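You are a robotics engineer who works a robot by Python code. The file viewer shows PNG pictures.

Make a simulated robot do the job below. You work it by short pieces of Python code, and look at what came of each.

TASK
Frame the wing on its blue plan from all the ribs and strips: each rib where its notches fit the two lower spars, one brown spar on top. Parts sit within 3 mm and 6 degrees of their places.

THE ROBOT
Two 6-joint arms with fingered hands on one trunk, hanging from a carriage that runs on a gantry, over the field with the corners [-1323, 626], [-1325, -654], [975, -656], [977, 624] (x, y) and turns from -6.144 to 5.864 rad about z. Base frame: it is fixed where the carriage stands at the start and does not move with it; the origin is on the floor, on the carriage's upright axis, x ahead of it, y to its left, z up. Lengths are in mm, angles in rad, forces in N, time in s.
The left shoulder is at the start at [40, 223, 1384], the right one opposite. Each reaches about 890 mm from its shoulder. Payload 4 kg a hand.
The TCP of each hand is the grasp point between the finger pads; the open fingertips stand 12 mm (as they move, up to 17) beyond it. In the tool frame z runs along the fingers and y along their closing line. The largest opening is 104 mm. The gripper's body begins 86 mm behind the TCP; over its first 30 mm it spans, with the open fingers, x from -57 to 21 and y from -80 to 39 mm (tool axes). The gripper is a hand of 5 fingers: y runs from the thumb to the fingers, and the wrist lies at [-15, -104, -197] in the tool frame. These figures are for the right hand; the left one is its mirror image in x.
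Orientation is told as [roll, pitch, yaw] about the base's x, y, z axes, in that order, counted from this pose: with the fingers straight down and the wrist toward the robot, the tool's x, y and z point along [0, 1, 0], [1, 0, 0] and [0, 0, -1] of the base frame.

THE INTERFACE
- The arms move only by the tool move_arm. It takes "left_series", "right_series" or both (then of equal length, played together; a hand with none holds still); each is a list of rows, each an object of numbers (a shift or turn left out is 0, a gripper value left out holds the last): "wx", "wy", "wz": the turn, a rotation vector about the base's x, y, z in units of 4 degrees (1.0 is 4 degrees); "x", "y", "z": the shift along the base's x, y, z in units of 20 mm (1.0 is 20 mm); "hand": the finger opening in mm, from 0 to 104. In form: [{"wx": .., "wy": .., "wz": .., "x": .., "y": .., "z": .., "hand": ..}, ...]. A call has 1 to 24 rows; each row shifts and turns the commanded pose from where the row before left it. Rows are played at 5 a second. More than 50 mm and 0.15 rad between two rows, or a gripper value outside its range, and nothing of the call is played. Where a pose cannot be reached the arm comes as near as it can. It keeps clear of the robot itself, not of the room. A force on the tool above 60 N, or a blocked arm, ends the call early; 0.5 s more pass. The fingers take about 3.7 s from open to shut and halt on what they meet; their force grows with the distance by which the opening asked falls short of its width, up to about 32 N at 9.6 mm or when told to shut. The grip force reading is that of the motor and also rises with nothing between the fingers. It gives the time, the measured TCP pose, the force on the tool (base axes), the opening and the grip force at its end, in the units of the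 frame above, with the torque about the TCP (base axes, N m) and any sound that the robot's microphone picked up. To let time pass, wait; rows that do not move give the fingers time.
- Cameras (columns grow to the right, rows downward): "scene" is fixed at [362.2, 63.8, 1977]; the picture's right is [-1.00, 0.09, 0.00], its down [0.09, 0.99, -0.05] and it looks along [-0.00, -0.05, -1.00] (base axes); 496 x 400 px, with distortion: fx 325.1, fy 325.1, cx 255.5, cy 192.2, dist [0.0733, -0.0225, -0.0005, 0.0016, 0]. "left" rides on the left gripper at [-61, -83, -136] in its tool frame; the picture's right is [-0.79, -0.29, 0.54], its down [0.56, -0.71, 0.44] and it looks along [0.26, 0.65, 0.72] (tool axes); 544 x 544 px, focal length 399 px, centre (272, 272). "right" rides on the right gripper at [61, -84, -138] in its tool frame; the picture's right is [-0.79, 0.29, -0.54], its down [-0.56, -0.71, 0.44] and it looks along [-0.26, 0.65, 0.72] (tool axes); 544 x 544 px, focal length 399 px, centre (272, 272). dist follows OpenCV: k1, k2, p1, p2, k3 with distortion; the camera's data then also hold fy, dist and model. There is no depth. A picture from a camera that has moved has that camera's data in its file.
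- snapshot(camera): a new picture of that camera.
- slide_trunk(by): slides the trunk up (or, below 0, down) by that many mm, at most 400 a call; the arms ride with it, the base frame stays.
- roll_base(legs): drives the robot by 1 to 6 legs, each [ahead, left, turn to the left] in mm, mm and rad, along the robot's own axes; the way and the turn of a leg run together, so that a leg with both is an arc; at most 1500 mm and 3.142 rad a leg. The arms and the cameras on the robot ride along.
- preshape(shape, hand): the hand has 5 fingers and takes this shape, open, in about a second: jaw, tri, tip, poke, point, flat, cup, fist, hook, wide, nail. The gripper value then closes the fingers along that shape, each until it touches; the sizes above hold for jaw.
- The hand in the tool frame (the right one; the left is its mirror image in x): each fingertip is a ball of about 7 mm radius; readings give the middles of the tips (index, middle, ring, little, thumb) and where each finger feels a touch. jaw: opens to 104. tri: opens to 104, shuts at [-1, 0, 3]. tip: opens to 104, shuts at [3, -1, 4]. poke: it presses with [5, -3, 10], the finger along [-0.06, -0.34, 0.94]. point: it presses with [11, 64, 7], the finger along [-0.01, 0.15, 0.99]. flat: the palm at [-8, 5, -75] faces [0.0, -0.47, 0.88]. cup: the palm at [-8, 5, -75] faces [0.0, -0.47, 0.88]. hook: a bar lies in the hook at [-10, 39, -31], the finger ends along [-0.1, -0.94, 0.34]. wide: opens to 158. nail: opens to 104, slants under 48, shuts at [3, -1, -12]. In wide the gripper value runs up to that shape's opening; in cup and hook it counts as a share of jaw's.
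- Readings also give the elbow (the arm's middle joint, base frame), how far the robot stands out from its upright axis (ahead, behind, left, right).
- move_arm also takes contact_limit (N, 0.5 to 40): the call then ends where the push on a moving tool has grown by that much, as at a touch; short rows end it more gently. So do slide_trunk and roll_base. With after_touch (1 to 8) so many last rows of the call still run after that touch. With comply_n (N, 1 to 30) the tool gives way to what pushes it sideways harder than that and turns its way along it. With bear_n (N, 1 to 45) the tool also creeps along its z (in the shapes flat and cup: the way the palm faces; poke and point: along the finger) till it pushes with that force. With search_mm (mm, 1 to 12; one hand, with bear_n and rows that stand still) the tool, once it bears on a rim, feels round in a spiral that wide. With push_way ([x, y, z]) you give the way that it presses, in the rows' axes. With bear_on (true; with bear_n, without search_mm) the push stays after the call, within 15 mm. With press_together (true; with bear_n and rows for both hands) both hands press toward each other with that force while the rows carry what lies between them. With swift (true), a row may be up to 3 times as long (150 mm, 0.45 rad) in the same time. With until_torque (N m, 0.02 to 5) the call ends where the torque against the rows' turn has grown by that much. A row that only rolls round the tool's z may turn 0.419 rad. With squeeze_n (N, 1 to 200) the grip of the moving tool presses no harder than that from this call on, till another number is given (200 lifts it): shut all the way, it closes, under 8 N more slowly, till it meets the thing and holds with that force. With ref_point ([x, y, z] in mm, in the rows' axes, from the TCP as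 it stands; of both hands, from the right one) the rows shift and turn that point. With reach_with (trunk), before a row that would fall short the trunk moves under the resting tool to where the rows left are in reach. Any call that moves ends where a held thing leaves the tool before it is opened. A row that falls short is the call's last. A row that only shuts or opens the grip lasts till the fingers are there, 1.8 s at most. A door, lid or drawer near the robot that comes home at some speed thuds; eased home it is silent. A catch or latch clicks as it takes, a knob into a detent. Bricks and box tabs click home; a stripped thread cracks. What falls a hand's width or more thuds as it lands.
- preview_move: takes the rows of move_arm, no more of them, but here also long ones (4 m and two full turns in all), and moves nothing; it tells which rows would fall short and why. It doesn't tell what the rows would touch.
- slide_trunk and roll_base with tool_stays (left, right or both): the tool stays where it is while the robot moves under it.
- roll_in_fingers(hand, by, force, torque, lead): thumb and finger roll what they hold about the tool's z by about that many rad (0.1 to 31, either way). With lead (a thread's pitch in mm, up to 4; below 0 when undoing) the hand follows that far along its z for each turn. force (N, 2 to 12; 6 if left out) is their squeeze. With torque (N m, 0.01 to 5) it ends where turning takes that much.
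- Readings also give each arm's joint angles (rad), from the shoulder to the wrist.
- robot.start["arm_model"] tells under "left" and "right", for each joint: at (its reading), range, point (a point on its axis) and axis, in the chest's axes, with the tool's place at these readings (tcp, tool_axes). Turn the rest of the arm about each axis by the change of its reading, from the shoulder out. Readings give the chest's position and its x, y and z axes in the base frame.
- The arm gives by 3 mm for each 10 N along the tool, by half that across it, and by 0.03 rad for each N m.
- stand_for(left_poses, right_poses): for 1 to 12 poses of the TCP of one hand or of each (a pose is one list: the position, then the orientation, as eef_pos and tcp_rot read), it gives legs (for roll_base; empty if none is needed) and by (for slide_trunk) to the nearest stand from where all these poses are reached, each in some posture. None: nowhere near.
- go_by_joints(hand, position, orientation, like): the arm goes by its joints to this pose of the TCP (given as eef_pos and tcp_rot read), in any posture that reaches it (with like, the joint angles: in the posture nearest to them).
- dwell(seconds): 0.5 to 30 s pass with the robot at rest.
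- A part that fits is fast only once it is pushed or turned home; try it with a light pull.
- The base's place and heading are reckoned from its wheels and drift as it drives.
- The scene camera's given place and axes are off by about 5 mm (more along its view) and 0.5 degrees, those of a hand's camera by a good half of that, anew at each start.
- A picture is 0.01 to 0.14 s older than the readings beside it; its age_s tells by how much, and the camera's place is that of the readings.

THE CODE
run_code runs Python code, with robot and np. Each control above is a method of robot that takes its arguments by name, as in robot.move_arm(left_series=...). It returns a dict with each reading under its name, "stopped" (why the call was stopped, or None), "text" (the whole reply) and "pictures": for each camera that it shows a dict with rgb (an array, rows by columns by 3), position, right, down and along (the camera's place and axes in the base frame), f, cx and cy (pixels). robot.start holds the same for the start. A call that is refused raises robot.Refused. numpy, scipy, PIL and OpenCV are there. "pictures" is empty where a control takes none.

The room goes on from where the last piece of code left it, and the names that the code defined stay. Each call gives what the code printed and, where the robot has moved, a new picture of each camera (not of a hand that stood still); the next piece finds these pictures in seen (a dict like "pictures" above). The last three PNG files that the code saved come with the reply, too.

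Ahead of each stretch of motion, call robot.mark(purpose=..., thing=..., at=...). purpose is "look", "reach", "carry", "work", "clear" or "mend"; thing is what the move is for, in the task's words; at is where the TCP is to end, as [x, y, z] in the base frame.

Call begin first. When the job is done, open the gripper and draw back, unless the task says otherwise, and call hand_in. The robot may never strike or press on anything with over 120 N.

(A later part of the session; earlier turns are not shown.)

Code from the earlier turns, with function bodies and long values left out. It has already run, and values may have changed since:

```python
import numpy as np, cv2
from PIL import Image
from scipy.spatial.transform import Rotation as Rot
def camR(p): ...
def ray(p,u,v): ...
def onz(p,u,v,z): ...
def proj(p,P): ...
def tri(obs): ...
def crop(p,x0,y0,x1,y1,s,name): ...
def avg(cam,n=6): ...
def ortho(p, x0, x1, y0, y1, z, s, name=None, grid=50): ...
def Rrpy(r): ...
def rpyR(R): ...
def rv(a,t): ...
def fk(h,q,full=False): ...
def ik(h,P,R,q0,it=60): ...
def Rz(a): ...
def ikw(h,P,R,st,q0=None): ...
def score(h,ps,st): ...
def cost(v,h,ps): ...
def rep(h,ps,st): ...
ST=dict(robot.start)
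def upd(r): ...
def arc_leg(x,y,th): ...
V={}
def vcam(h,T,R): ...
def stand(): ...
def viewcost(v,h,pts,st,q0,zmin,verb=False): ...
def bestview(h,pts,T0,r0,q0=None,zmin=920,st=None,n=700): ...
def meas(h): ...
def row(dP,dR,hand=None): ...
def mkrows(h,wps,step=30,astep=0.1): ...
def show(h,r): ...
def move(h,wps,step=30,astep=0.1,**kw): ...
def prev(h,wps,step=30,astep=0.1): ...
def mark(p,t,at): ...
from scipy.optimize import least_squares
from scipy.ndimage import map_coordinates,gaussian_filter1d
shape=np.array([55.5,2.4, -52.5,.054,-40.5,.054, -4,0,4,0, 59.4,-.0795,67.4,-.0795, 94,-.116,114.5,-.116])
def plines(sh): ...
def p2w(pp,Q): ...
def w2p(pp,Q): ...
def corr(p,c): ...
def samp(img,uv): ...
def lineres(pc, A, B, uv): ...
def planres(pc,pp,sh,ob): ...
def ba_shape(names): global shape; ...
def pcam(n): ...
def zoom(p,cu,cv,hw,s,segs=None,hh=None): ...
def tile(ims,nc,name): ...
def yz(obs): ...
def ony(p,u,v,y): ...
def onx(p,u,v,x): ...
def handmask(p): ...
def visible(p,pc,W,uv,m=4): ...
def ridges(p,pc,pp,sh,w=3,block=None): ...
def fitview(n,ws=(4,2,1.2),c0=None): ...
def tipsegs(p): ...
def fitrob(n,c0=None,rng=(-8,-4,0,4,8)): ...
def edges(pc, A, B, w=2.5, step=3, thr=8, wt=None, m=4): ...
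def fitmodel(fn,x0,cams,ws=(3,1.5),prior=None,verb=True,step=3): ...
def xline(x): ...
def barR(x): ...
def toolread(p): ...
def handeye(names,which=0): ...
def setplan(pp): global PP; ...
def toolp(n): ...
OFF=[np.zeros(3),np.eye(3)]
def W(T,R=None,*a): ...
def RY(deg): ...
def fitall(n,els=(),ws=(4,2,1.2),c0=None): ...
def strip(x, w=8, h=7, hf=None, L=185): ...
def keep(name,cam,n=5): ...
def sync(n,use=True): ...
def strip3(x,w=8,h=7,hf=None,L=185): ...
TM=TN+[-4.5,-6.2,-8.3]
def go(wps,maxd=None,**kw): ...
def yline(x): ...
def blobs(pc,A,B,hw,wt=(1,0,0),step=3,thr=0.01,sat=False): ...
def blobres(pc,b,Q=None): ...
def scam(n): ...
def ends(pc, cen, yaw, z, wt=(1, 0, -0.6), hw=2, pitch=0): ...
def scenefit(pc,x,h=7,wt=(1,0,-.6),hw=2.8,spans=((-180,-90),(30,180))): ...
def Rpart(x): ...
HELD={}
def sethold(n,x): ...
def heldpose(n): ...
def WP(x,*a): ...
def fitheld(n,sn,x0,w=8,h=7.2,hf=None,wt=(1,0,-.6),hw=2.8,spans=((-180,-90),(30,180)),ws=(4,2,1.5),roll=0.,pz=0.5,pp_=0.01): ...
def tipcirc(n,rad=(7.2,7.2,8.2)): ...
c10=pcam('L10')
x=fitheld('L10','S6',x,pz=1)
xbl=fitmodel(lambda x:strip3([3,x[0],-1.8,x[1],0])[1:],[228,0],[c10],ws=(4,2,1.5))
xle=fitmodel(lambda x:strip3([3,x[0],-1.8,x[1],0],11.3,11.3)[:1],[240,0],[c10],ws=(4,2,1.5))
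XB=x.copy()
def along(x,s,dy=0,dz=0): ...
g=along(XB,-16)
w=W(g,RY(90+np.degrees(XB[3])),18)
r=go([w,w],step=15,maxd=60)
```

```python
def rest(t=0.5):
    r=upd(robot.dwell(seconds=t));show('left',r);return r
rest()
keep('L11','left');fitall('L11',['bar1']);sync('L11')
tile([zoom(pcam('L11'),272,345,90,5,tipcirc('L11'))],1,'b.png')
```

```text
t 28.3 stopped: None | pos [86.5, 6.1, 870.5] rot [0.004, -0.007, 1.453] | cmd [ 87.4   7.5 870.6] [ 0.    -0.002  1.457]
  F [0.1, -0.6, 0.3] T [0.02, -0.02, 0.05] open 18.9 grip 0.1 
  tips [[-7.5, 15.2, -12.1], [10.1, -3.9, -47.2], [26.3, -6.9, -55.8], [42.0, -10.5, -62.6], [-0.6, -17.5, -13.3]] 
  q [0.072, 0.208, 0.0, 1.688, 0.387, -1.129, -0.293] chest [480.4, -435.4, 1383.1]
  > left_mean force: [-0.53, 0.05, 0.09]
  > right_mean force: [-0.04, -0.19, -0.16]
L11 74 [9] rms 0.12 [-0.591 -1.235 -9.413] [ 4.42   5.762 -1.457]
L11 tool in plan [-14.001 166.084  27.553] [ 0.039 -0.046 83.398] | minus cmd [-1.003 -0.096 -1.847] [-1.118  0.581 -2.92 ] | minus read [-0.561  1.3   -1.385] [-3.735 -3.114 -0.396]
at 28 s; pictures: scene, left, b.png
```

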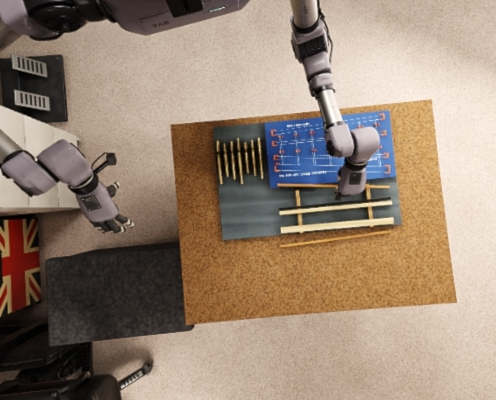

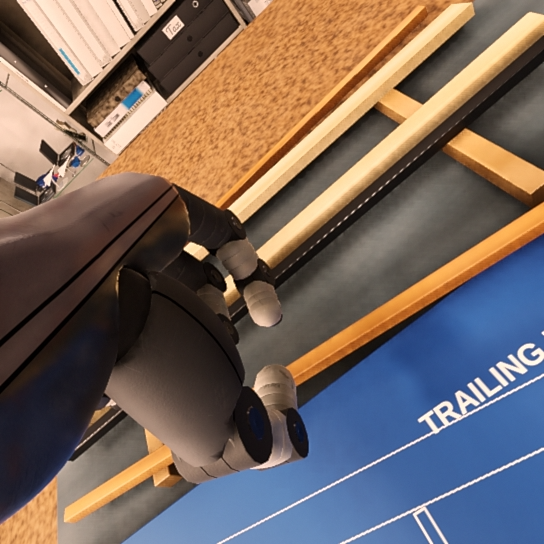

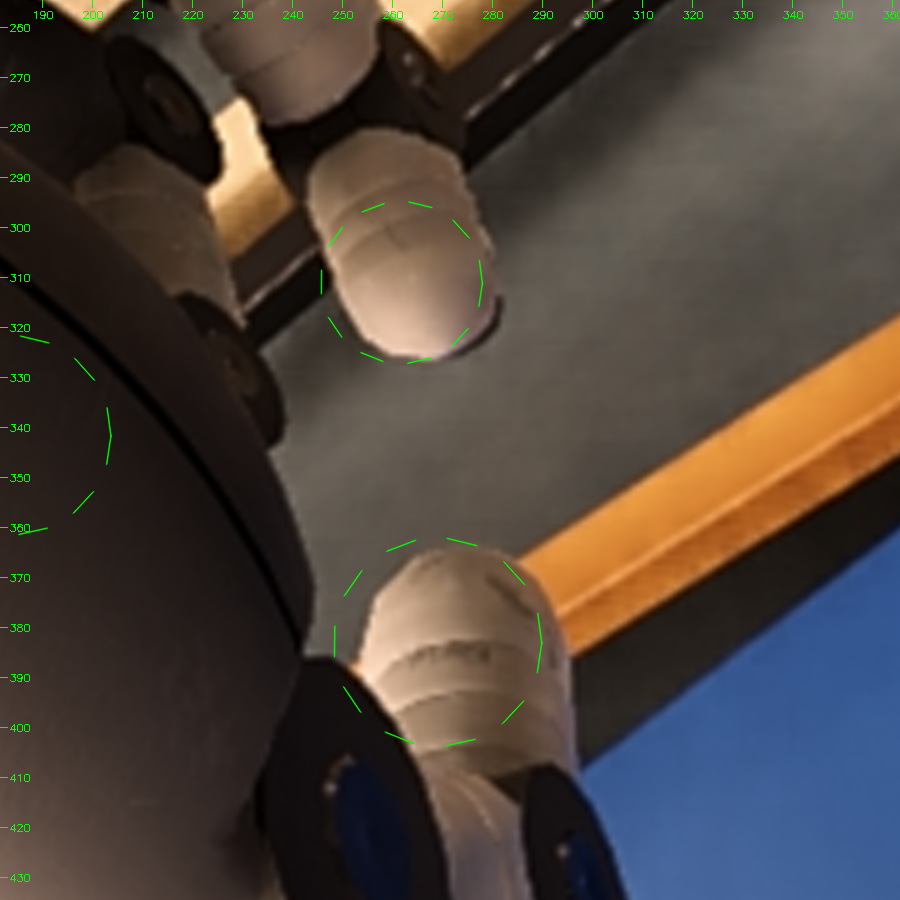

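```python
TM=TM+[1.5,0,0];sync('L11')
g=along(XB,0.3,0.3);Rg=RY(90+np.degrees(XB[3])-2.0)
mark('mend','lower brown spar',W([g[0],g[1],11.3])[0])
r=upd(robot.preshape(shape='tri',hand='left'))
w=W([g[0],g[1],26],Rg,16)
r=go([w+(2,)],maxd=30)
for i in range(4):
    if ST['left_opening']>18: rest(0.5)
r=go([W([g[0],g[1],11.5],Rg,None,5)],maxd=17)
keep('L12','left');fitall('L12',['bar1']);sync('L12')
```

```text
L11 tool in plan [-12.511 165.912  27.552] [ 0.039 -0.046 83.398] | minus cmd [ 0.487 -0.269 -1.848] [-1.118  0.581 -2.92 ] | minus read [ 0.929  1.128 -1.386] [-3.735 -3.114 -0.396]
  to plan [  1.8 165.2  27.8] delta [14.8 -1.  -1.6]
t 31.3 stopped: None | pos [101.3, 5.6, 868.1] rot [0.003, -0.004, 1.427] | cmd [102.3   6.5 869. ] [-0.    -0.001  1.425]
  F [0.7, 0.1, 0.3] T [0.0, -0.02, -0.02] open 15.5 grip 0.1 
  tips [[-6.9, 14.7, 4.2], [9.9, 13.9, 4.5], [26.2, -7.0, -56.0], [41.2, -9.1, -62.7], [0.1, -14.4, 2.9]] 
  q [0.066, 0.173, 0.0, 1.698, 0.37, -1.141, -0.323] chest [480.3, -435.4, 1383.1]
  > left joints allow a turn about the tool's z of: [2.618, -3.316]
  to plan [  1.8 165.2  13.3] delta [  0.    0.  -14.5]
t 32.2 stopped: None | pos [101.4, 4.3, 855.2] rot [0.003, -0.002, 1.427] | cmd [102.3   6.5 854.5] [-0.    -0.001  1.425]
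  F [-1.1, -0.1, 0.6] T [-0.01, 0.02, 0.0] open 16.1 grip 0.1 
  tips [[-6.9, 14.7, 4.2], [9.9, 14.8, 3.9], [25.7, -7.2, -55.0], [42.3, -9.9, -60.7], [-0.4, -15.9, 3.5]] 
  q [0.063, 0.168, 0.0, 1.66, 0.372, -1.101, -0.34] chest [480.4, -435.5, 1383.1]
  > left joints allow a turn about the tool's z of: [2.618, -3.142]
L12 55 [9] rms 0.14 [ -0.506   0.163 -10.256] [ 4.309  6.148 -0.469]
L12 tool in plan [  2.355 164.613  11.425] [-0.029  0.021 81.87 ] | minus cmd [ 0.511 -0.608 -1.923] [-1.555  0.135  2.397] | minus read [ 0.577  0.61  -1.838] [-2.182 -3.135 -1.132]
at 32 s; pictures: scene, left
```

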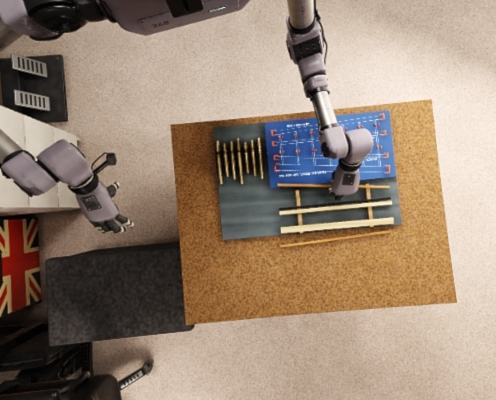

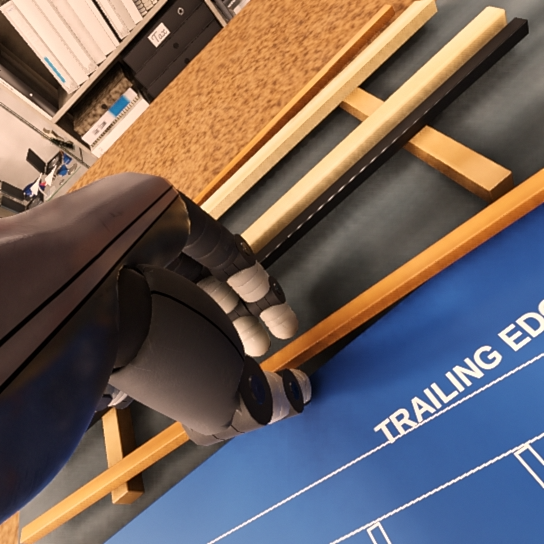

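```python
r=go([W([g[0],g[1],8],Rg,None,0.6)],maxd=5,contact_limit=1.5)
keep('L13','left');fitall('L13',['bar1']);sync('L13',False)
r=upd(robot.move_arm(left_series=[{'hand':0},{'hand':0},{'hand':0}],squeeze_n=4));show('left',r)
keep('L14','left');fitall('L14',['bar1']);sync('L14',False);keep('S7','scene',8)
x=scenefit(scam('S7'),XB[:5]);x=fitheld('L14','S7',x,pz=1)
tile([zoom(pcam('L14'),272,345,70,6,tipcirc('L14')+strip3(x,L=60))],1,'b.png')
```

```text
to plan [  1.8 165.6   9.9] delta [-0.   0.3 -3.4]
t 33.2 stopped: stopped in row 2 (left hand): the force on the tool changed by as much as was asked; the commanded pose now lies on the row's line, as far along as the tool got | pos [101.0, 6.6, 855.4] rot [0.003, -0.002, 1.427] | cmd [101.    6.6 855.4] [ 0.003 -0.002  1.427]
  F [-0.3, -0.1, 0.8] T [0.0, 0.0, 0.01] open 16.1 grip 0.1 
  tips [[-6.9, 14.7, 4.2], [9.9, 14.8, 3.9], [25.7, -7.2, -55.0], [42.3, -9.9, -60.7], [-0.4, -15.9, 3.5]] 
  q [0.065, 0.168, 0.0, 1.658, 0.372, -1.101, -0.34] chest [480.4, -435.4, 1383.1]
  > left_touch: [-, -, -, -, [-3.6, -19.2, 11.6]]
  > left joints allow a turn about the tool's z of: [2.618, -3.142]
  > stopped in row 2 (left hand): the force on the tool changed by as much as was asked; the commanded pose now lies on the row's line, as far along as the tool got
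L13 53 [9] rms 0.13 [ 0.206 -0.863 -9.075] [ 3.879  5.886 -1.948]
L13 tool in plan [  2.325 165.242  11.571] [ 0.036 -0.089 81.878] | minus cmd [ 1.74  -0.066 -2.677] [-0.771 -2.279  0.516] | minus read [ 1.244  0.325 -2.27 ] [-1.104 -3.044 -0.362]
t 34.8 stopped: None | pos [100.9, 6.7, 855.8] rot [0.003, -0.004, 1.427] | cmd [101.    6.6 855.4] [ 0.003 -0.002  1.427]
  F [-0.8, 0.2, 0.6] T [0.0, 0.04, 0.02] open 1.9 grip 3.9 
  tips [[-6.0, 8.0, 3.9], [9.7, 8.6, 4.5], [25.9, -7.0, -62.5], [41.4, -9.2, -65.9], [-0.6, -10.2, 2.5]] 
  q [0.065, 0.168, 0.0, 1.658, 0.372, -1.103, -0.34] chest [480.3, -435.4, 1383.1]
  > left_mean force: [0.17, -0.21, 1.32]
  > left_touch: [[-6.7, 3.2, 4.8], [10.3, 3.2, 6.2], -, -, [0.2, -5.4, 5.1]]
  > right_mean force: [0.01, 0.03, -0.02]
  > left joints allow a turn about the tool's z of: [2.618, -3.142]
L14 53 [9] rms 0.13 [ 0.182 -0.849 -9.051] [ 3.996  5.972 -1.947]
L14 tool in plan [  2.19  165.345  12.02 ] [ 0.049 -0.121 81.87 ] | minus cmd [ 1.605  0.037 -2.228] [-0.201 -2.142  0.374] | minus read [ 1.222  0.341 -2.251] [-1.794 -2.882 -0.486]
  scene: y 163.61 yaw -0.1139 n 80 med 0.11
  expected [   2.     163.609   -0.878 -113.942   10.436] 
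  fitted   [   2.     163.643   -0.532 -113.749   12.412   -0.024] [73, 72, 72] [30, 50] 0.06
at 35 s; pictures: scene, left, b.png
```

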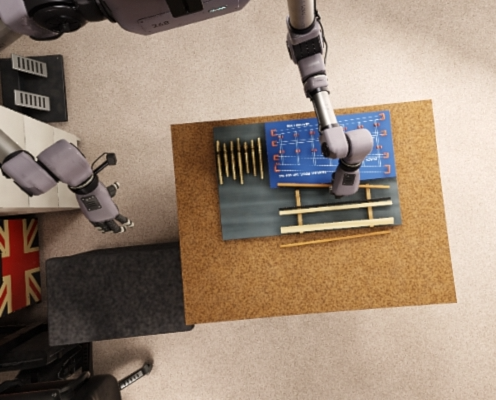

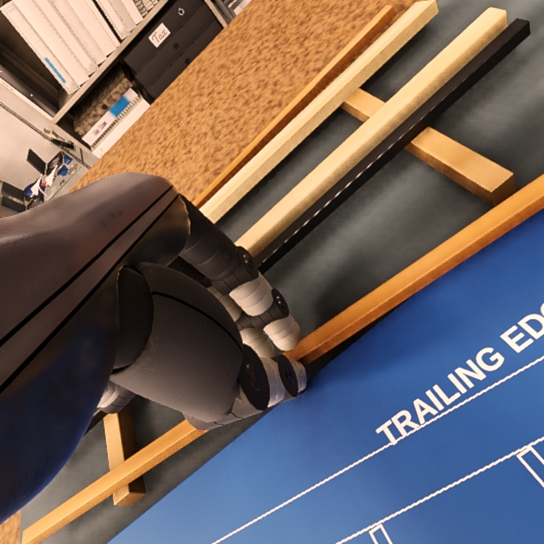

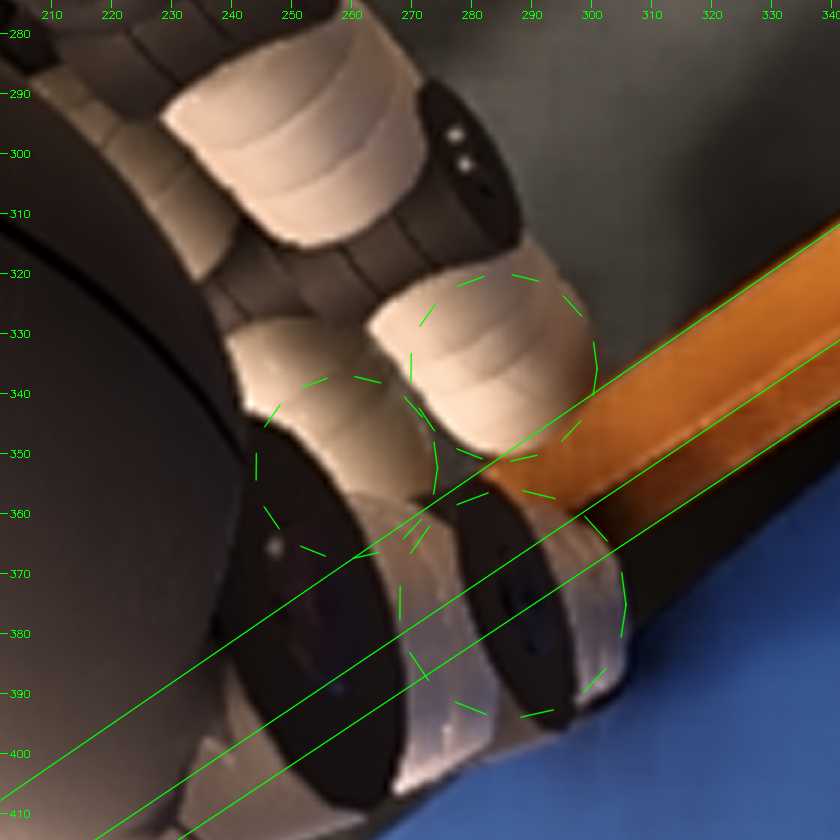

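```python
sethold('L14',x);OFF[0]=np.array([1.3,-.1,-2.4]);OFF[1]=Rot.from_rotvec([-.0005,-.002,0.0004]).as_matrix()
mark('mend','lower brown spar',WP([2,183,-2.2,-.1,0])[0])
r=go([WP([2,172,-1.2,-.114,.009],None,4),WP([2,183,-2.3,-.10,0.002],None,4)],maxd=22)
keep('L15','left');fitall('L15',['bar1','plan']);sync('L15',False);keep('S8','scene',8)
x=scenefit(scam('S8'),heldpose('L15'));x=fitheld('L15','S8',x,pz=1);print(ends(scam('S8'),x,x[3],6))
tile([zoom(pcam('L15'),272,345,70,6,tipcirc('L15')+strip3(x,L=60))],1,'b.png')
```

```text
held at [-0.064 -1.738 12.548] axis [-1.     0.028 -0.013]
  to plan [  0.9 173.8  13.8] delta [ 0.4  8.5 -0.5]
  to plan [  1.  184.8  12.7] delta [ 0.1 11.  -1.1]
t 36.7 stopped: stopped in row 6 (left hand): the held thing left the tool; the commanded pose is now the measured one | pos [101.5, 20.6, 853.6] rot [0.012, -0.003, 1.436] | cmd [101.5  20.6 853.6] [ 0.012 -0.003  1.436]
  F [0.0, -2.1, 1.7] T [-0.03, -0.04, 0.03] open 1.0 grip 3.7 
  tips [[-5.6, 5.0, 2.6], [10.0, 4.7, 2.5], [26.3, -5.1, -63.2], [41.9, -8.7, -68.3], [0.6, -8.1, 1.3]] 
  q [0.11, 0.141, 0.0, 1.604, 0.339, -1.096, -0.344] chest [480.3, -435.6, 1383.1]
  > left_touch: [-, -, -, -, [2.4, -6.4, 9.7]]
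  > left joints allow a turn about the tool's z of: [1.92, -2.967]
  > stopped in row 6 (left hand): the held thing left the tool; the commanded pose is now the measured one
L15 20 [9, 66] rms 0.18 [ 0.844 -0.825 -9.431] [4.247 4.811 0.459]
L15 tool in plan [  3.394 180.723  10.749] [ 0.584  0.12  82.341] | minus cmd [ 2.33   1.415 -1.699] [-5.288 -1.11  -0.399] | minus read [ 1.697  0.888 -1.758] [-3.074 -1.389 -1.537]
  scene: y 175.71 yaw -0.0957 n 80 med 0.24
  expected [  3.095 175.709  -1.795 -95.684   2.952] 
  fitted   [  3.095 175.596  -1.94  -96.306 -10.98    0.076] [34, 50, 33] [30, 50] 0.25
(array([-190.585,  187.622]), np.float64(-1.481870769228209))
at 37 s; pictures: scene, left, b.png
```

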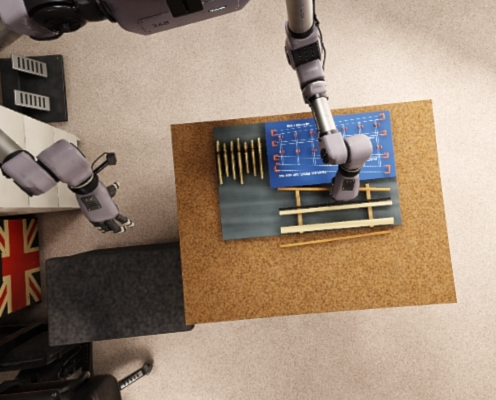

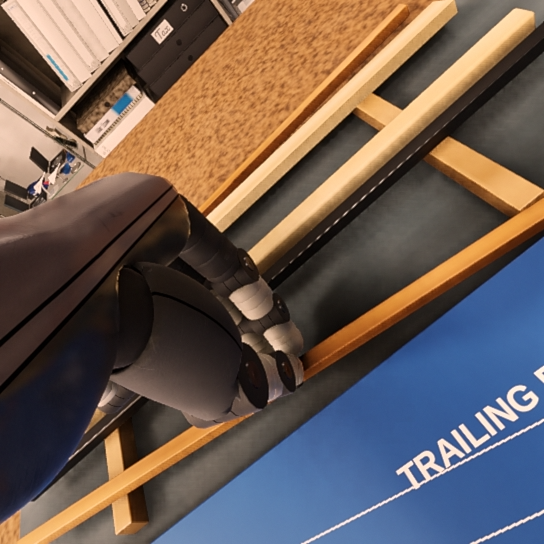

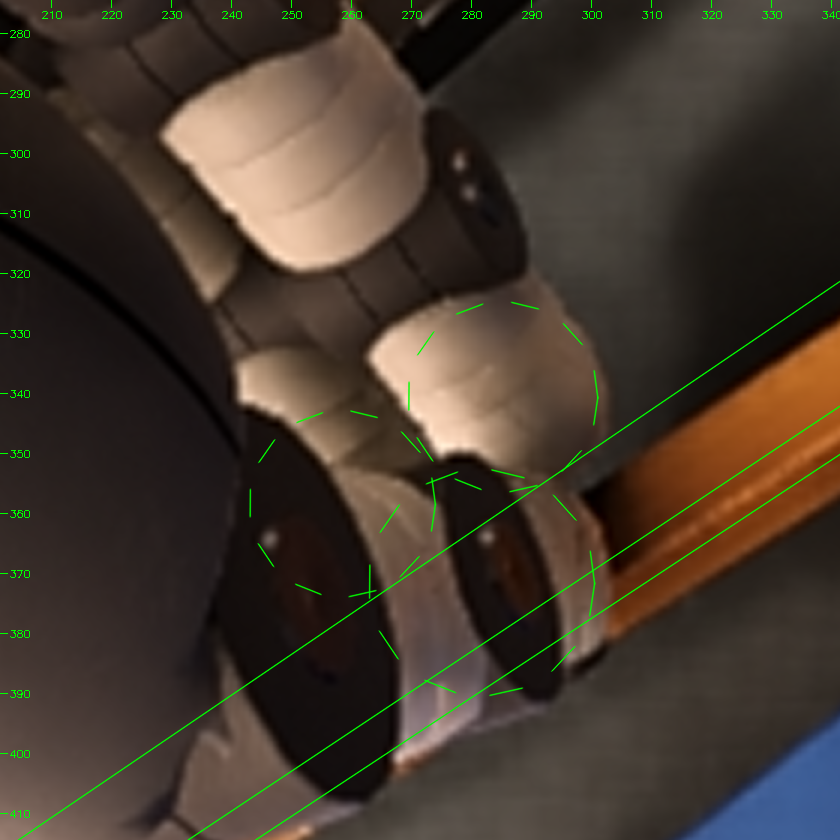

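```python
x=fitheld('L15','S8',[1.5,175.7,-5.6,-.096,-.033],pz=1);print(ends(scam('S8'),x,x[3],x[2]+7,pitch=x[4]))
XB=x.copy()
HELD['t']=np.array([0,-1.0,7.2]);e=np.array([-1,0.035,0.]);e/=np.linalg.norm(e);HELD['R']=np.array([e,np.cross([0,0,-1.],e),[0,0,-1.]]).T;H0={k:v.copy() for k,v in HELD.items()}
gx=XB[:5].copy();gx[4]=-0.025
up=gx.copy();up[2]+=11;up[1]+=0.7
mark('mend','lower brown spar',WP(gx)[0])
r=go([WP(up,12),WP(up,12),WP(gx,12,4)],maxd=14)
keep('L16','left');fitall('L16',['bar1','plan']);sync('L16')
print(heldpose('L16'),XB)
```

```text
expected [  1.5 175.7  -5.6 -96.  -33. ] 
  fitted   [  1.5   175.574  -6.416 -98.199 -37.504  -0.002] [72, 68, 69] [30, 50] 0.09
(array([-188.403,  188.451]), np.float64(0.02399578044033035))
  to plan [  0.5 177.3  14.2] delta [-0.6 -2.   1.7]
  to plan [  0.5 177.3  14.2] delta [0. 0. 0.]
  to plan [  0.5 176.6   3.2] delta [ -0.   -0.7 -11. ]
t 37.9 stopped: None | pos [100.9, 20.8, 845.0] rot [0.024, 0.001, 1.436] | cmd [100.9  17.9 844.3] [0.027 0.001 1.436]
  F [-0.2, -0.5, 0.2] T [0.03, -0.04, 0.04] open 11.7 grip 0.1 
  tips [[-7.3, 12.7, 3.9], [10.1, 13.1, 4.3], [26.3, -6.6, -54.8], [42.3, -10.1, -61.7], [0.0, -14.6, 2.6]] 
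  q [0.106, 0.136, 0.0, 1.581, 0.325, -1.068, -0.356] chest [480.4, -435.5, 1383.1]
  > left_touch: [-, -, -, -, [-0.2, -6.5, 2.6]]
  > left joints allow a turn about the tool's z of: [1.92, -2.967]
L16 24 [9, 59] rms 0.17 [ 1.571 -0.562 -9.416] [ 4.101  5.083 -0.141]
L16 tool in plan [  2.309 179.235   1.817] [ 1.456  0.158 82.386] | minus cmd [ 1.797  2.587 -1.364] [-2.305 -1.33   0.688] | minus read [ 1.636 -0.195 -2.22 ] [-1.313 -0.277 -0.942]
[  1.993 178.248  -5.378  -0.098  -0.025] [  1.5   175.574  -6.416  -0.098  -0.038  -0.002]
at 38 s; pictures: scene, left
```

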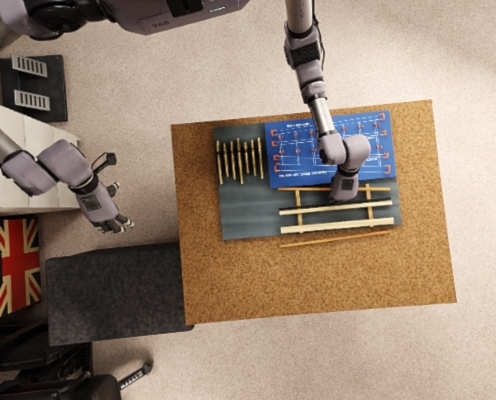

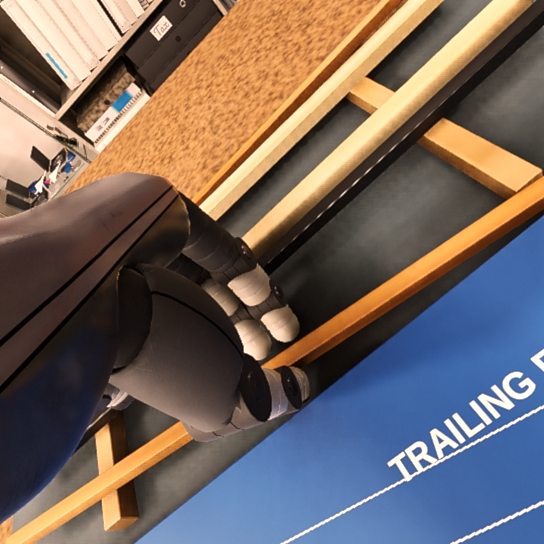

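```python
OFF[0][1]-=0.5
gx[2]=-6.2
r=go([WP(gx,4.5),WP(gx,4.5),WP(gx,4.5)],maxd=5,squeeze_n=8)
def check(n,els=(),x0=None,use=True,name='b.png',**kw):
    keep('L%d'%n,'left');fitall('L%d'%n,els);sync('L%d'%n,use);keep('S%d'%n,'scene',8)
    x=heldpose('L%d'%n) if x0 is None else x0;print('  by grip ',np.array(x[:5])*[1,1,1,1e3,1e3])
    sk={k:kw[k] for k in('wt','hw','spans') if k in kw};dims=(kw.get('w',8),kw.get('h',7.2),kw.get('hf'))
    x=scenefit(scam('S%d'%n),x[:5],**sk);x=fitheld('L%d'%n,'S%d'%n,x,**{'pz':1,**kw})
    tile([zoom(pcam('L%d'%n),272,272,272,1.5,strip3(x,*dims,L=190)),zoom(pcam('L%d'%n),272,345,68,6,tipcirc('L%d'%n)+strip3(x,*dims,L=60))],2,name)
    T,R=toolp('L%d'%n);print('  in tool',R.T@(x[:3]-T),R.T@Rpart(x)[:,0])
    return x
x=check(17,['bar1','plan'],XB)
```

```text
to plan [  0.  174.5   2.4] delta [-0.5 -2.2 -0.8]
  to plan [  0.  174.5   2.4] delta [0. 0. 0.]
  to plan [  0.  174.5   2.4] delta [0. 0. 0.]
t 39.0 stopped: None | pos [101.5, 17.5, 844.8] rot [0.026, 0.001, 1.436] | cmd [100.4  15.8 843.5] [ 0.027 -0.001  1.435]
  F [-0.2, -1.5, 0.0] T [0.0, 0.03, -0.02] open 8.4 grip 8.3 
  tips [[-6.3, 8.6, 2.4], [9.9, 9.4, 3.6], [25.4, -6.0, -61.4], [42.1, -10.0, -66.9], [0.2, -10.8, 1.8]] 
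  q [0.098, 0.138, 0.0, 1.587, 0.326, -1.065, -0.356] chest [480.4, -435.6, 1383.1]
  > left_mean force: [-0.3, -1.59, -0.21]
  > left_touch: [[-5.0, 3.5, 2.7], [10.1, 2.3, 3.1], -, -, [-0.7, -4.9, 1.2]]
  > right_mean force: [0.11, 0.4, 0.06]
  > left joints allow a turn about the tool's z of: [1.92, -2.967]
L17 32 [9, 59] rms 0.17 [ 0.191 -1.275 -9.735] [ 4.102  4.066 -0.324]
L17 tool in plan [  2.136 176.326   0.474] [ 1.451  0.191 82.383] | minus cmd [ 2.122  1.865 -1.887] [-4.7   -0.664  0.923] | minus read [ 0.945  0.416 -2.091] [-1.388 -1.016 -0.686]
  by grip  [  1.5   175.574  -6.416 -98.199 -37.504]
  scene: y 175.59 yaw -0.0982 n 80 med 0.25
  expected [  1.5   175.588  -6.416 -98.239 -37.504] 
  fitted   [  1.5   175.628  -6.33  -98.112 -38.591  -0.006] [71, 71, 72] [30, 50] 0.09
  in tool [ 0.365 -0.753  6.818] [-0.999  0.035  0.013]
at 39 s; pictures: scene, left, b.png
```

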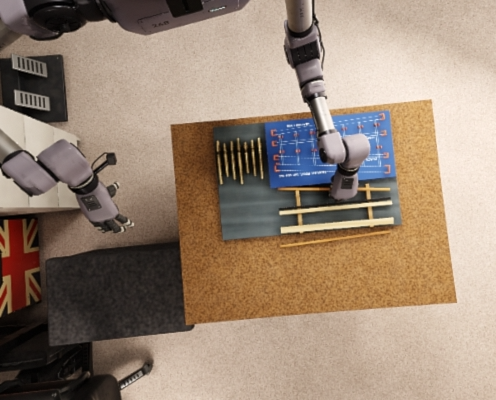

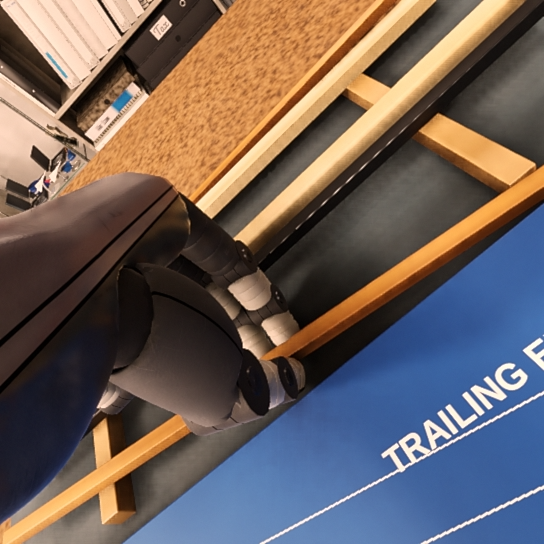

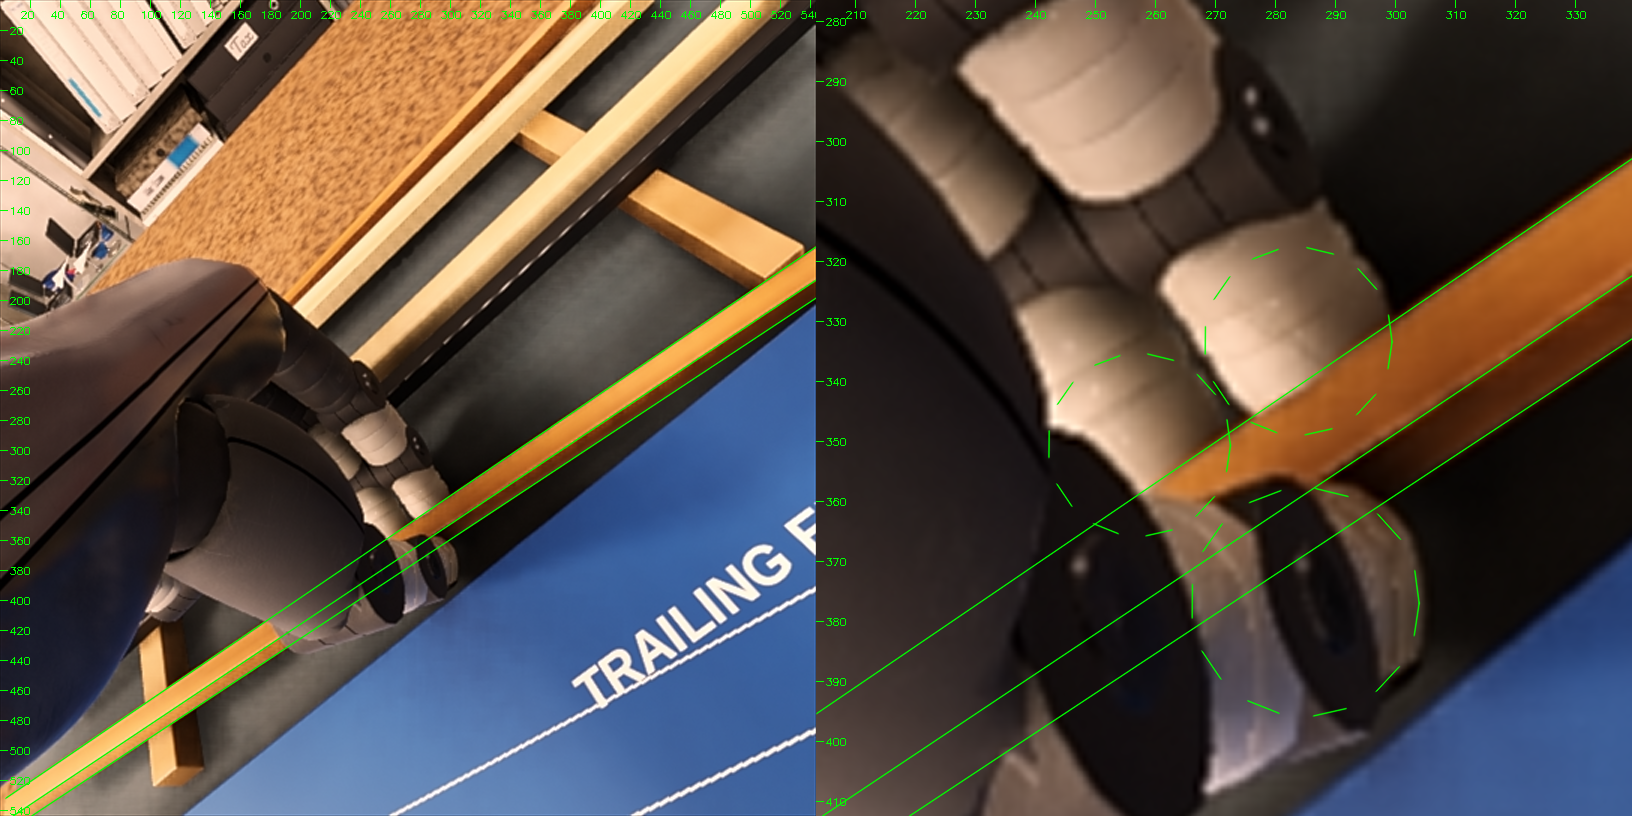

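```python
sethold('L17',x);X17=x.copy()
up=x[:5].copy();up[2]+=15;up[1]-=0.6
mark('carry','lower brown spar',WP(up)[0])
r=go([WP(up,None,4)],maxd=17)
x=check(18,['bar1','plan'])
```

```text
held at [ 0.365 -0.753  6.818] axis [-0.999  0.035  0.013]
  to plan [  0.  173.9  17.4] delta [-0.  -0.6 15. ]
t 40.3 stopped: None | pos [102.0, 17.0, 860.0] rot [0.026, 0.001, 1.436] | cmd [100.4  15.2 858.5] [ 0.027 -0.001  1.435]
  F [0.6, -0.5, 0.0] T [0.02, -0.02, -0.01] open 8.3 grip 8.1 
  tips [[-6.3, 8.6, 2.4], [9.9, 9.4, 3.6], [26.8, -5.3, -65.2], [43.1, -8.3, -70.2], [0.2, -10.8, 1.8]] 
  q [0.096, 0.143, 0.0, 1.634, 0.323, -1.107, -0.339] chest [480.4, -435.4, 1383.1]
  > left_touch: [[-5.6, 4.2, 2.9], [10.1, 2.7, 3.2], -, -, [-0.1, -4.0, 1.5]]
  > left joints allow a turn about the tool's z of: [2.094, -3.142]
L18 32 [9, 66] rms 0.17 [  0.739  -0.568 -10.482] [ 3.389  4.545 -1.4  ]
L18 tool in plan [  2.474 176.441  15.426] [ 1.456  0.102 82.415] | minus cmd [ 2.46   2.58  -1.935] [-3.141 -0.781  1.475] | minus read [ 0.908  0.072 -2.305] [-0.927 -1.448  0.07 ]
  by grip  [  1.839 175.753   8.621 -97.499 -38.629]
  scene: y 175.58 yaw -0.0924 n 80 med 0.17
  expected [  1.839 175.58    8.621 -92.433 -38.629] 
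  fitted   [  1.839 175.424   7.383 -93.95  -64.479   0.07 ] [29, 23, 30] [29, 50] 0.18
  in tool [ 0.29  -1.078  8.056] [-0.998  0.038  0.039]
at 40 s; pictures: scene, left, b.png
```

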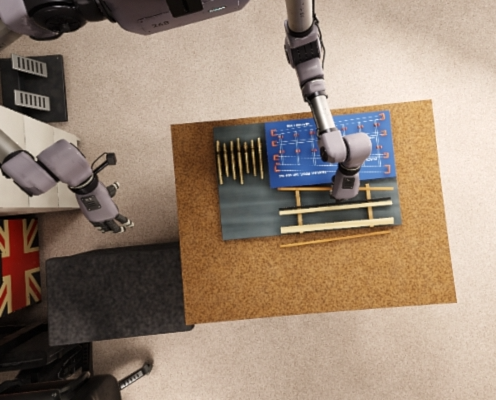

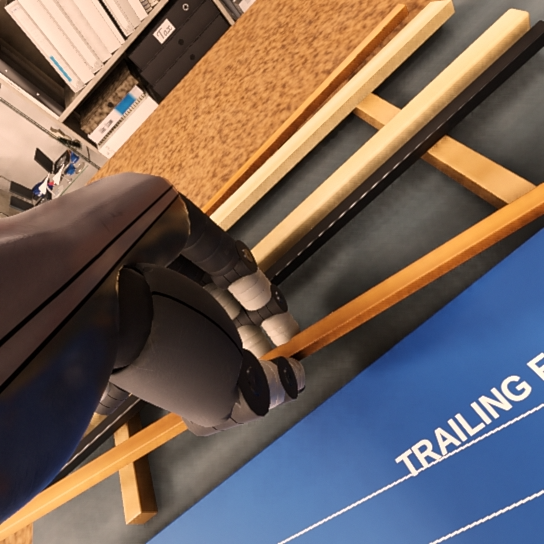

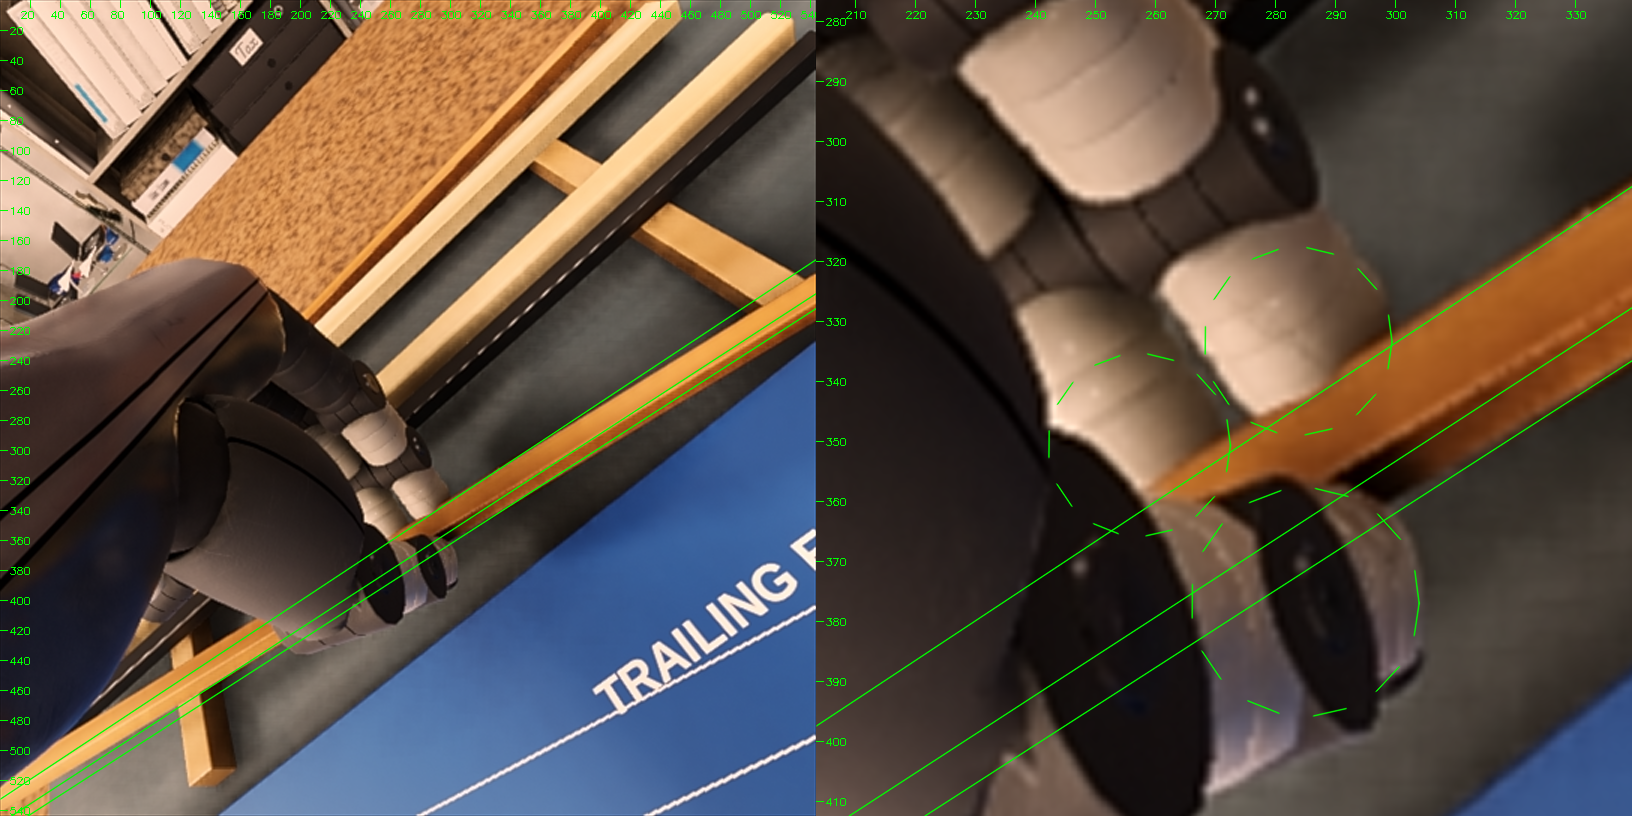

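```python
def bestpitch(n,x,dims,rng=0.12,dzs=(-1.5,0,1.5)):
    pc=pcam(n);g=[cv2.GaussianBlur(pc['rgb'][...,k].astype(np.float32),(0,0),1.0) for k in range(3)];best=(-1,None)
    s=np.r_[np.arange(-175,-60,6),np.arange(20,120,4)]
    for dz in dzs:
      for dp in np.arange(-rng,rng+1e-6,0.005):
        y=np.array(x[:5]);y[4]+=dp;y[2]+=dz;sc=0
        for A,B in strip3(y,*dims):
            Q=A+(B-A)*((s+185)/370)[:,None];uv=proj(pc,Q);d=uv[-1]-uv[0];nn=d[::-1]*[1,-1]/np.linalg.norm(d)
            a_=np.stack([map_coordinates(c,(uv+nn)[:,::-1].T,order=1,mode='nearest')-map_coordinates(c,(uv-nn)[:,::-1].T,order=1,mode='nearest') for c in g],1)
            sc+=np.sqrt(np.linalg.norm(a_,axis=1)).sum()
        if sc>best[0]:best=(sc,y)
    return best[1]
def check(n,els=(),x0=None,use=True,name='b.png',new=True,**kw):
    if new: keep('L%d'%n,'left');fitall('L%d'%n,els);sync('L%d'%n,use);keep('S%d'%n,'scene',8)
    x=heldpose('L%d'%n) if x0 is None else x0;print('  by grip ',np.array(x[:5])*[1,1,1,1e3,1e3])
    sk={k:kw[k] for k in('wt','hw','spans') if k in kw};dims=(kw.get('w',8),kw.get('h',7.2),kw.get('hf'))
    x=scenefit(scam('S%d'%n),x[:5],**sk);x=bestpitch('L%d'%n,x,dims);x=fitheld('L%d'%n,'S%d'%n,x,**{'pz':1,**kw})
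    tile([zoom(pcam('L%d'%n),272,272,272,1.5,strip3(x,*dims,L=190)),zoom(pcam('L%d'%n),272,345,68,6,tipcirc('L%d'%n)+strip3(x,*dims,L=60))],2,name)
    T,R=toolp('L%d'%n);print('  in tool',R.T@(x[:3]-T),R.T@Rpart(x)[:,0],'ends',along(x,-190),along(x,190))
    return x
x=check(18,new=False)
```

```text
by grip  [  1.839 175.753   8.621 -97.499 -38.629]
  scene: y 175.58 yaw -0.0924 n 80 med 0.17
  expected [   1.839  175.58     8.621  -92.433 -123.629] 
  fitted   [   1.839  175.533    8.572  -96.682 -118.995   -0.033] [53, 71, 67] [29, 50] 0.09
  in tool [ 0.335 -0.971  6.867] [-0.995  0.036  0.093] ends [-185.936  193.744   31.128] [189.614 157.322 -13.984]
at 40 s; pictures: b.png
```

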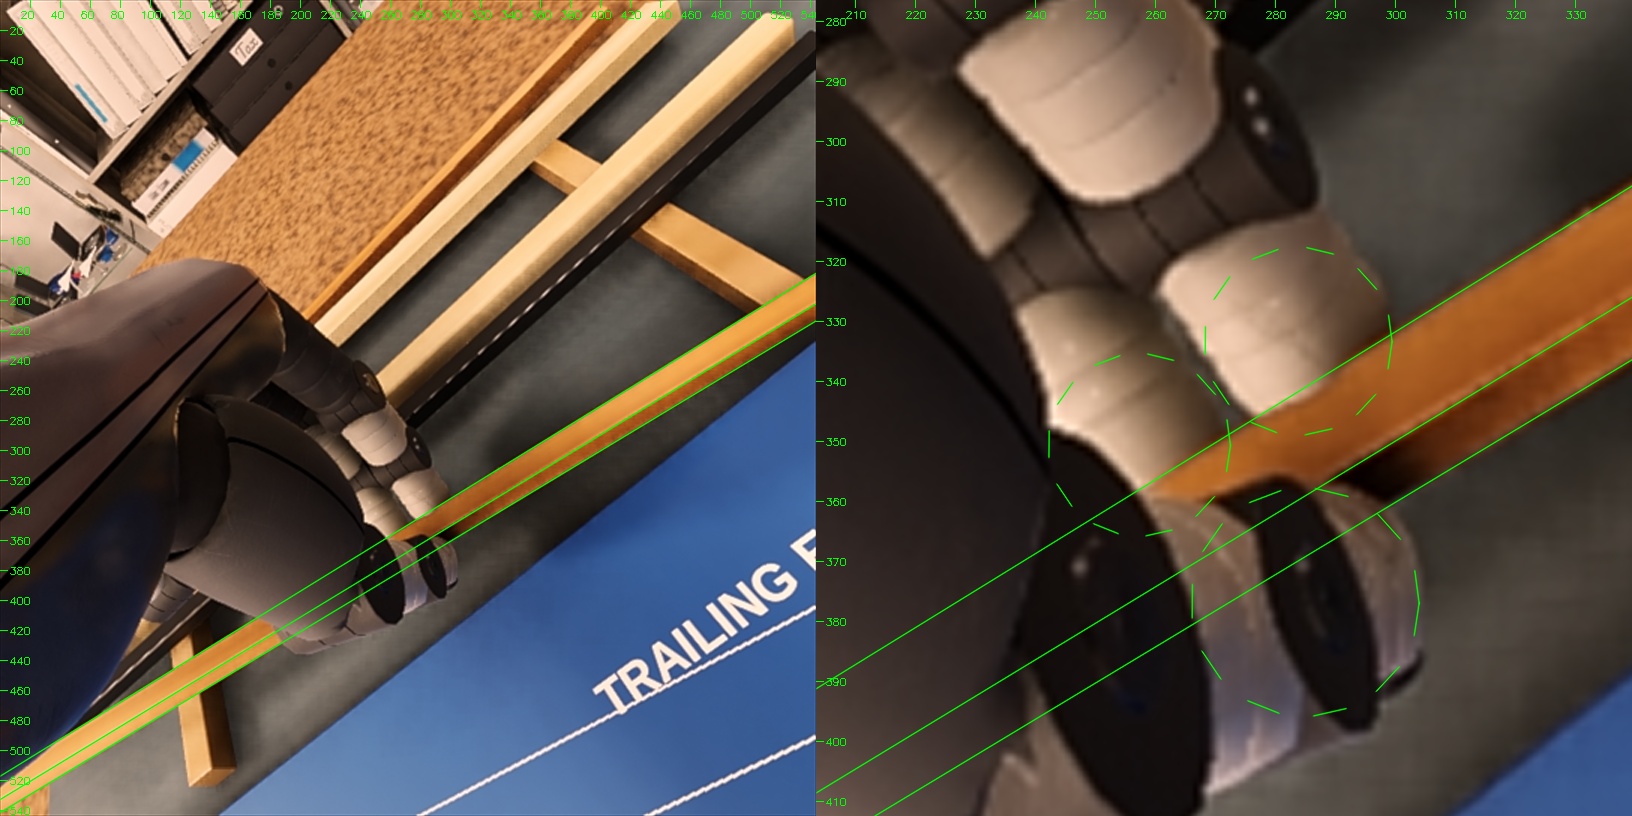

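```python
sethold('L18',x)
OFF[0][1]=2.9
x1=x[:5].copy();x1[1]-=2.2;x1[3]+=0.014
x2=x1.copy();x2[2]+=10;x2[4]=-0.03
r=go([WP(x1),WP(x1),WP(x2,None,3)],maxd=15)
x=check(19,['bar1','plan'])
```

```text
held at [ 0.335 -0.971  6.867] axis [-0.995  0.036  0.093]
  to plan [  0.  171.3  17.4] delta [-0.  -2.5  0. ]
  to plan [  0.  171.3  17.4] delta [0. 0. 0.]
  to plan [ -0.6 171.4  27.4] delta [-0.6  0.1 10. ]
t 41.9 stopped: None | pos [100.5, 14.8, 870.4] rot [-0.061, -0.003, 1.447] | cmd [ 99.8  12.7 868.5] [-0.062 -0.004  1.449]
  F [0.4, 0.2, -0.9] T [0.03, 0.0, -0.01] open 8.3 grip 7.9 
  tips [[-6.3, 8.6, 2.4], [9.9, 9.4, 3.6], [26.8, -5.3, -65.2], [43.1, -8.3, -70.2], [0.2, -10.8, 1.8]] 
  q [0.101, 0.199, 0.0, 1.658, 0.443, -1.148, -0.293] chest [480.4, -435.4, 1383.1]
  > left_touch: [[-6.9, 4.2, 3.2], [10.0, 3.6, 3.6], -, -, [-0.3, -4.0, 2.1]]
  > left joints allow a turn about the tool's z of: [2.094, -3.316]
L19 38 [9, 71] rms 0.16 [ 0.358 -0.129 -9.296] [ 3.871  4.758 -0.291]
L19 tool in plan [  1.088 174.378  26.195] [-3.645 -0.102 82.943] | minus cmd [ 1.695  2.978 -1.188] [-2.787 -0.911 -3.283] | minus read [ 0.68   0.507 -2.504] [-1.174 -2.229 -1.427]
  by grip  [  1.071 173.414  19.319 -87.428 -29.894]
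  scene: y 173.84 yaw -0.1027 n 80 med 0.05
  expected [   1.071  173.84    19.319 -102.685   40.106] 
  fitted   [  1.071 173.821  18.918 -99.356  34.522  -0.016] [63, 73, 74] [30, 50] 0.06
  in tool [ 0.411 -0.568  7.264] [-0.999  0.024  0.029] ends [-187.879  192.657   12.36 ] [190.022 154.986  25.476]
at 42 s; pictures: scene, left, b.png
```

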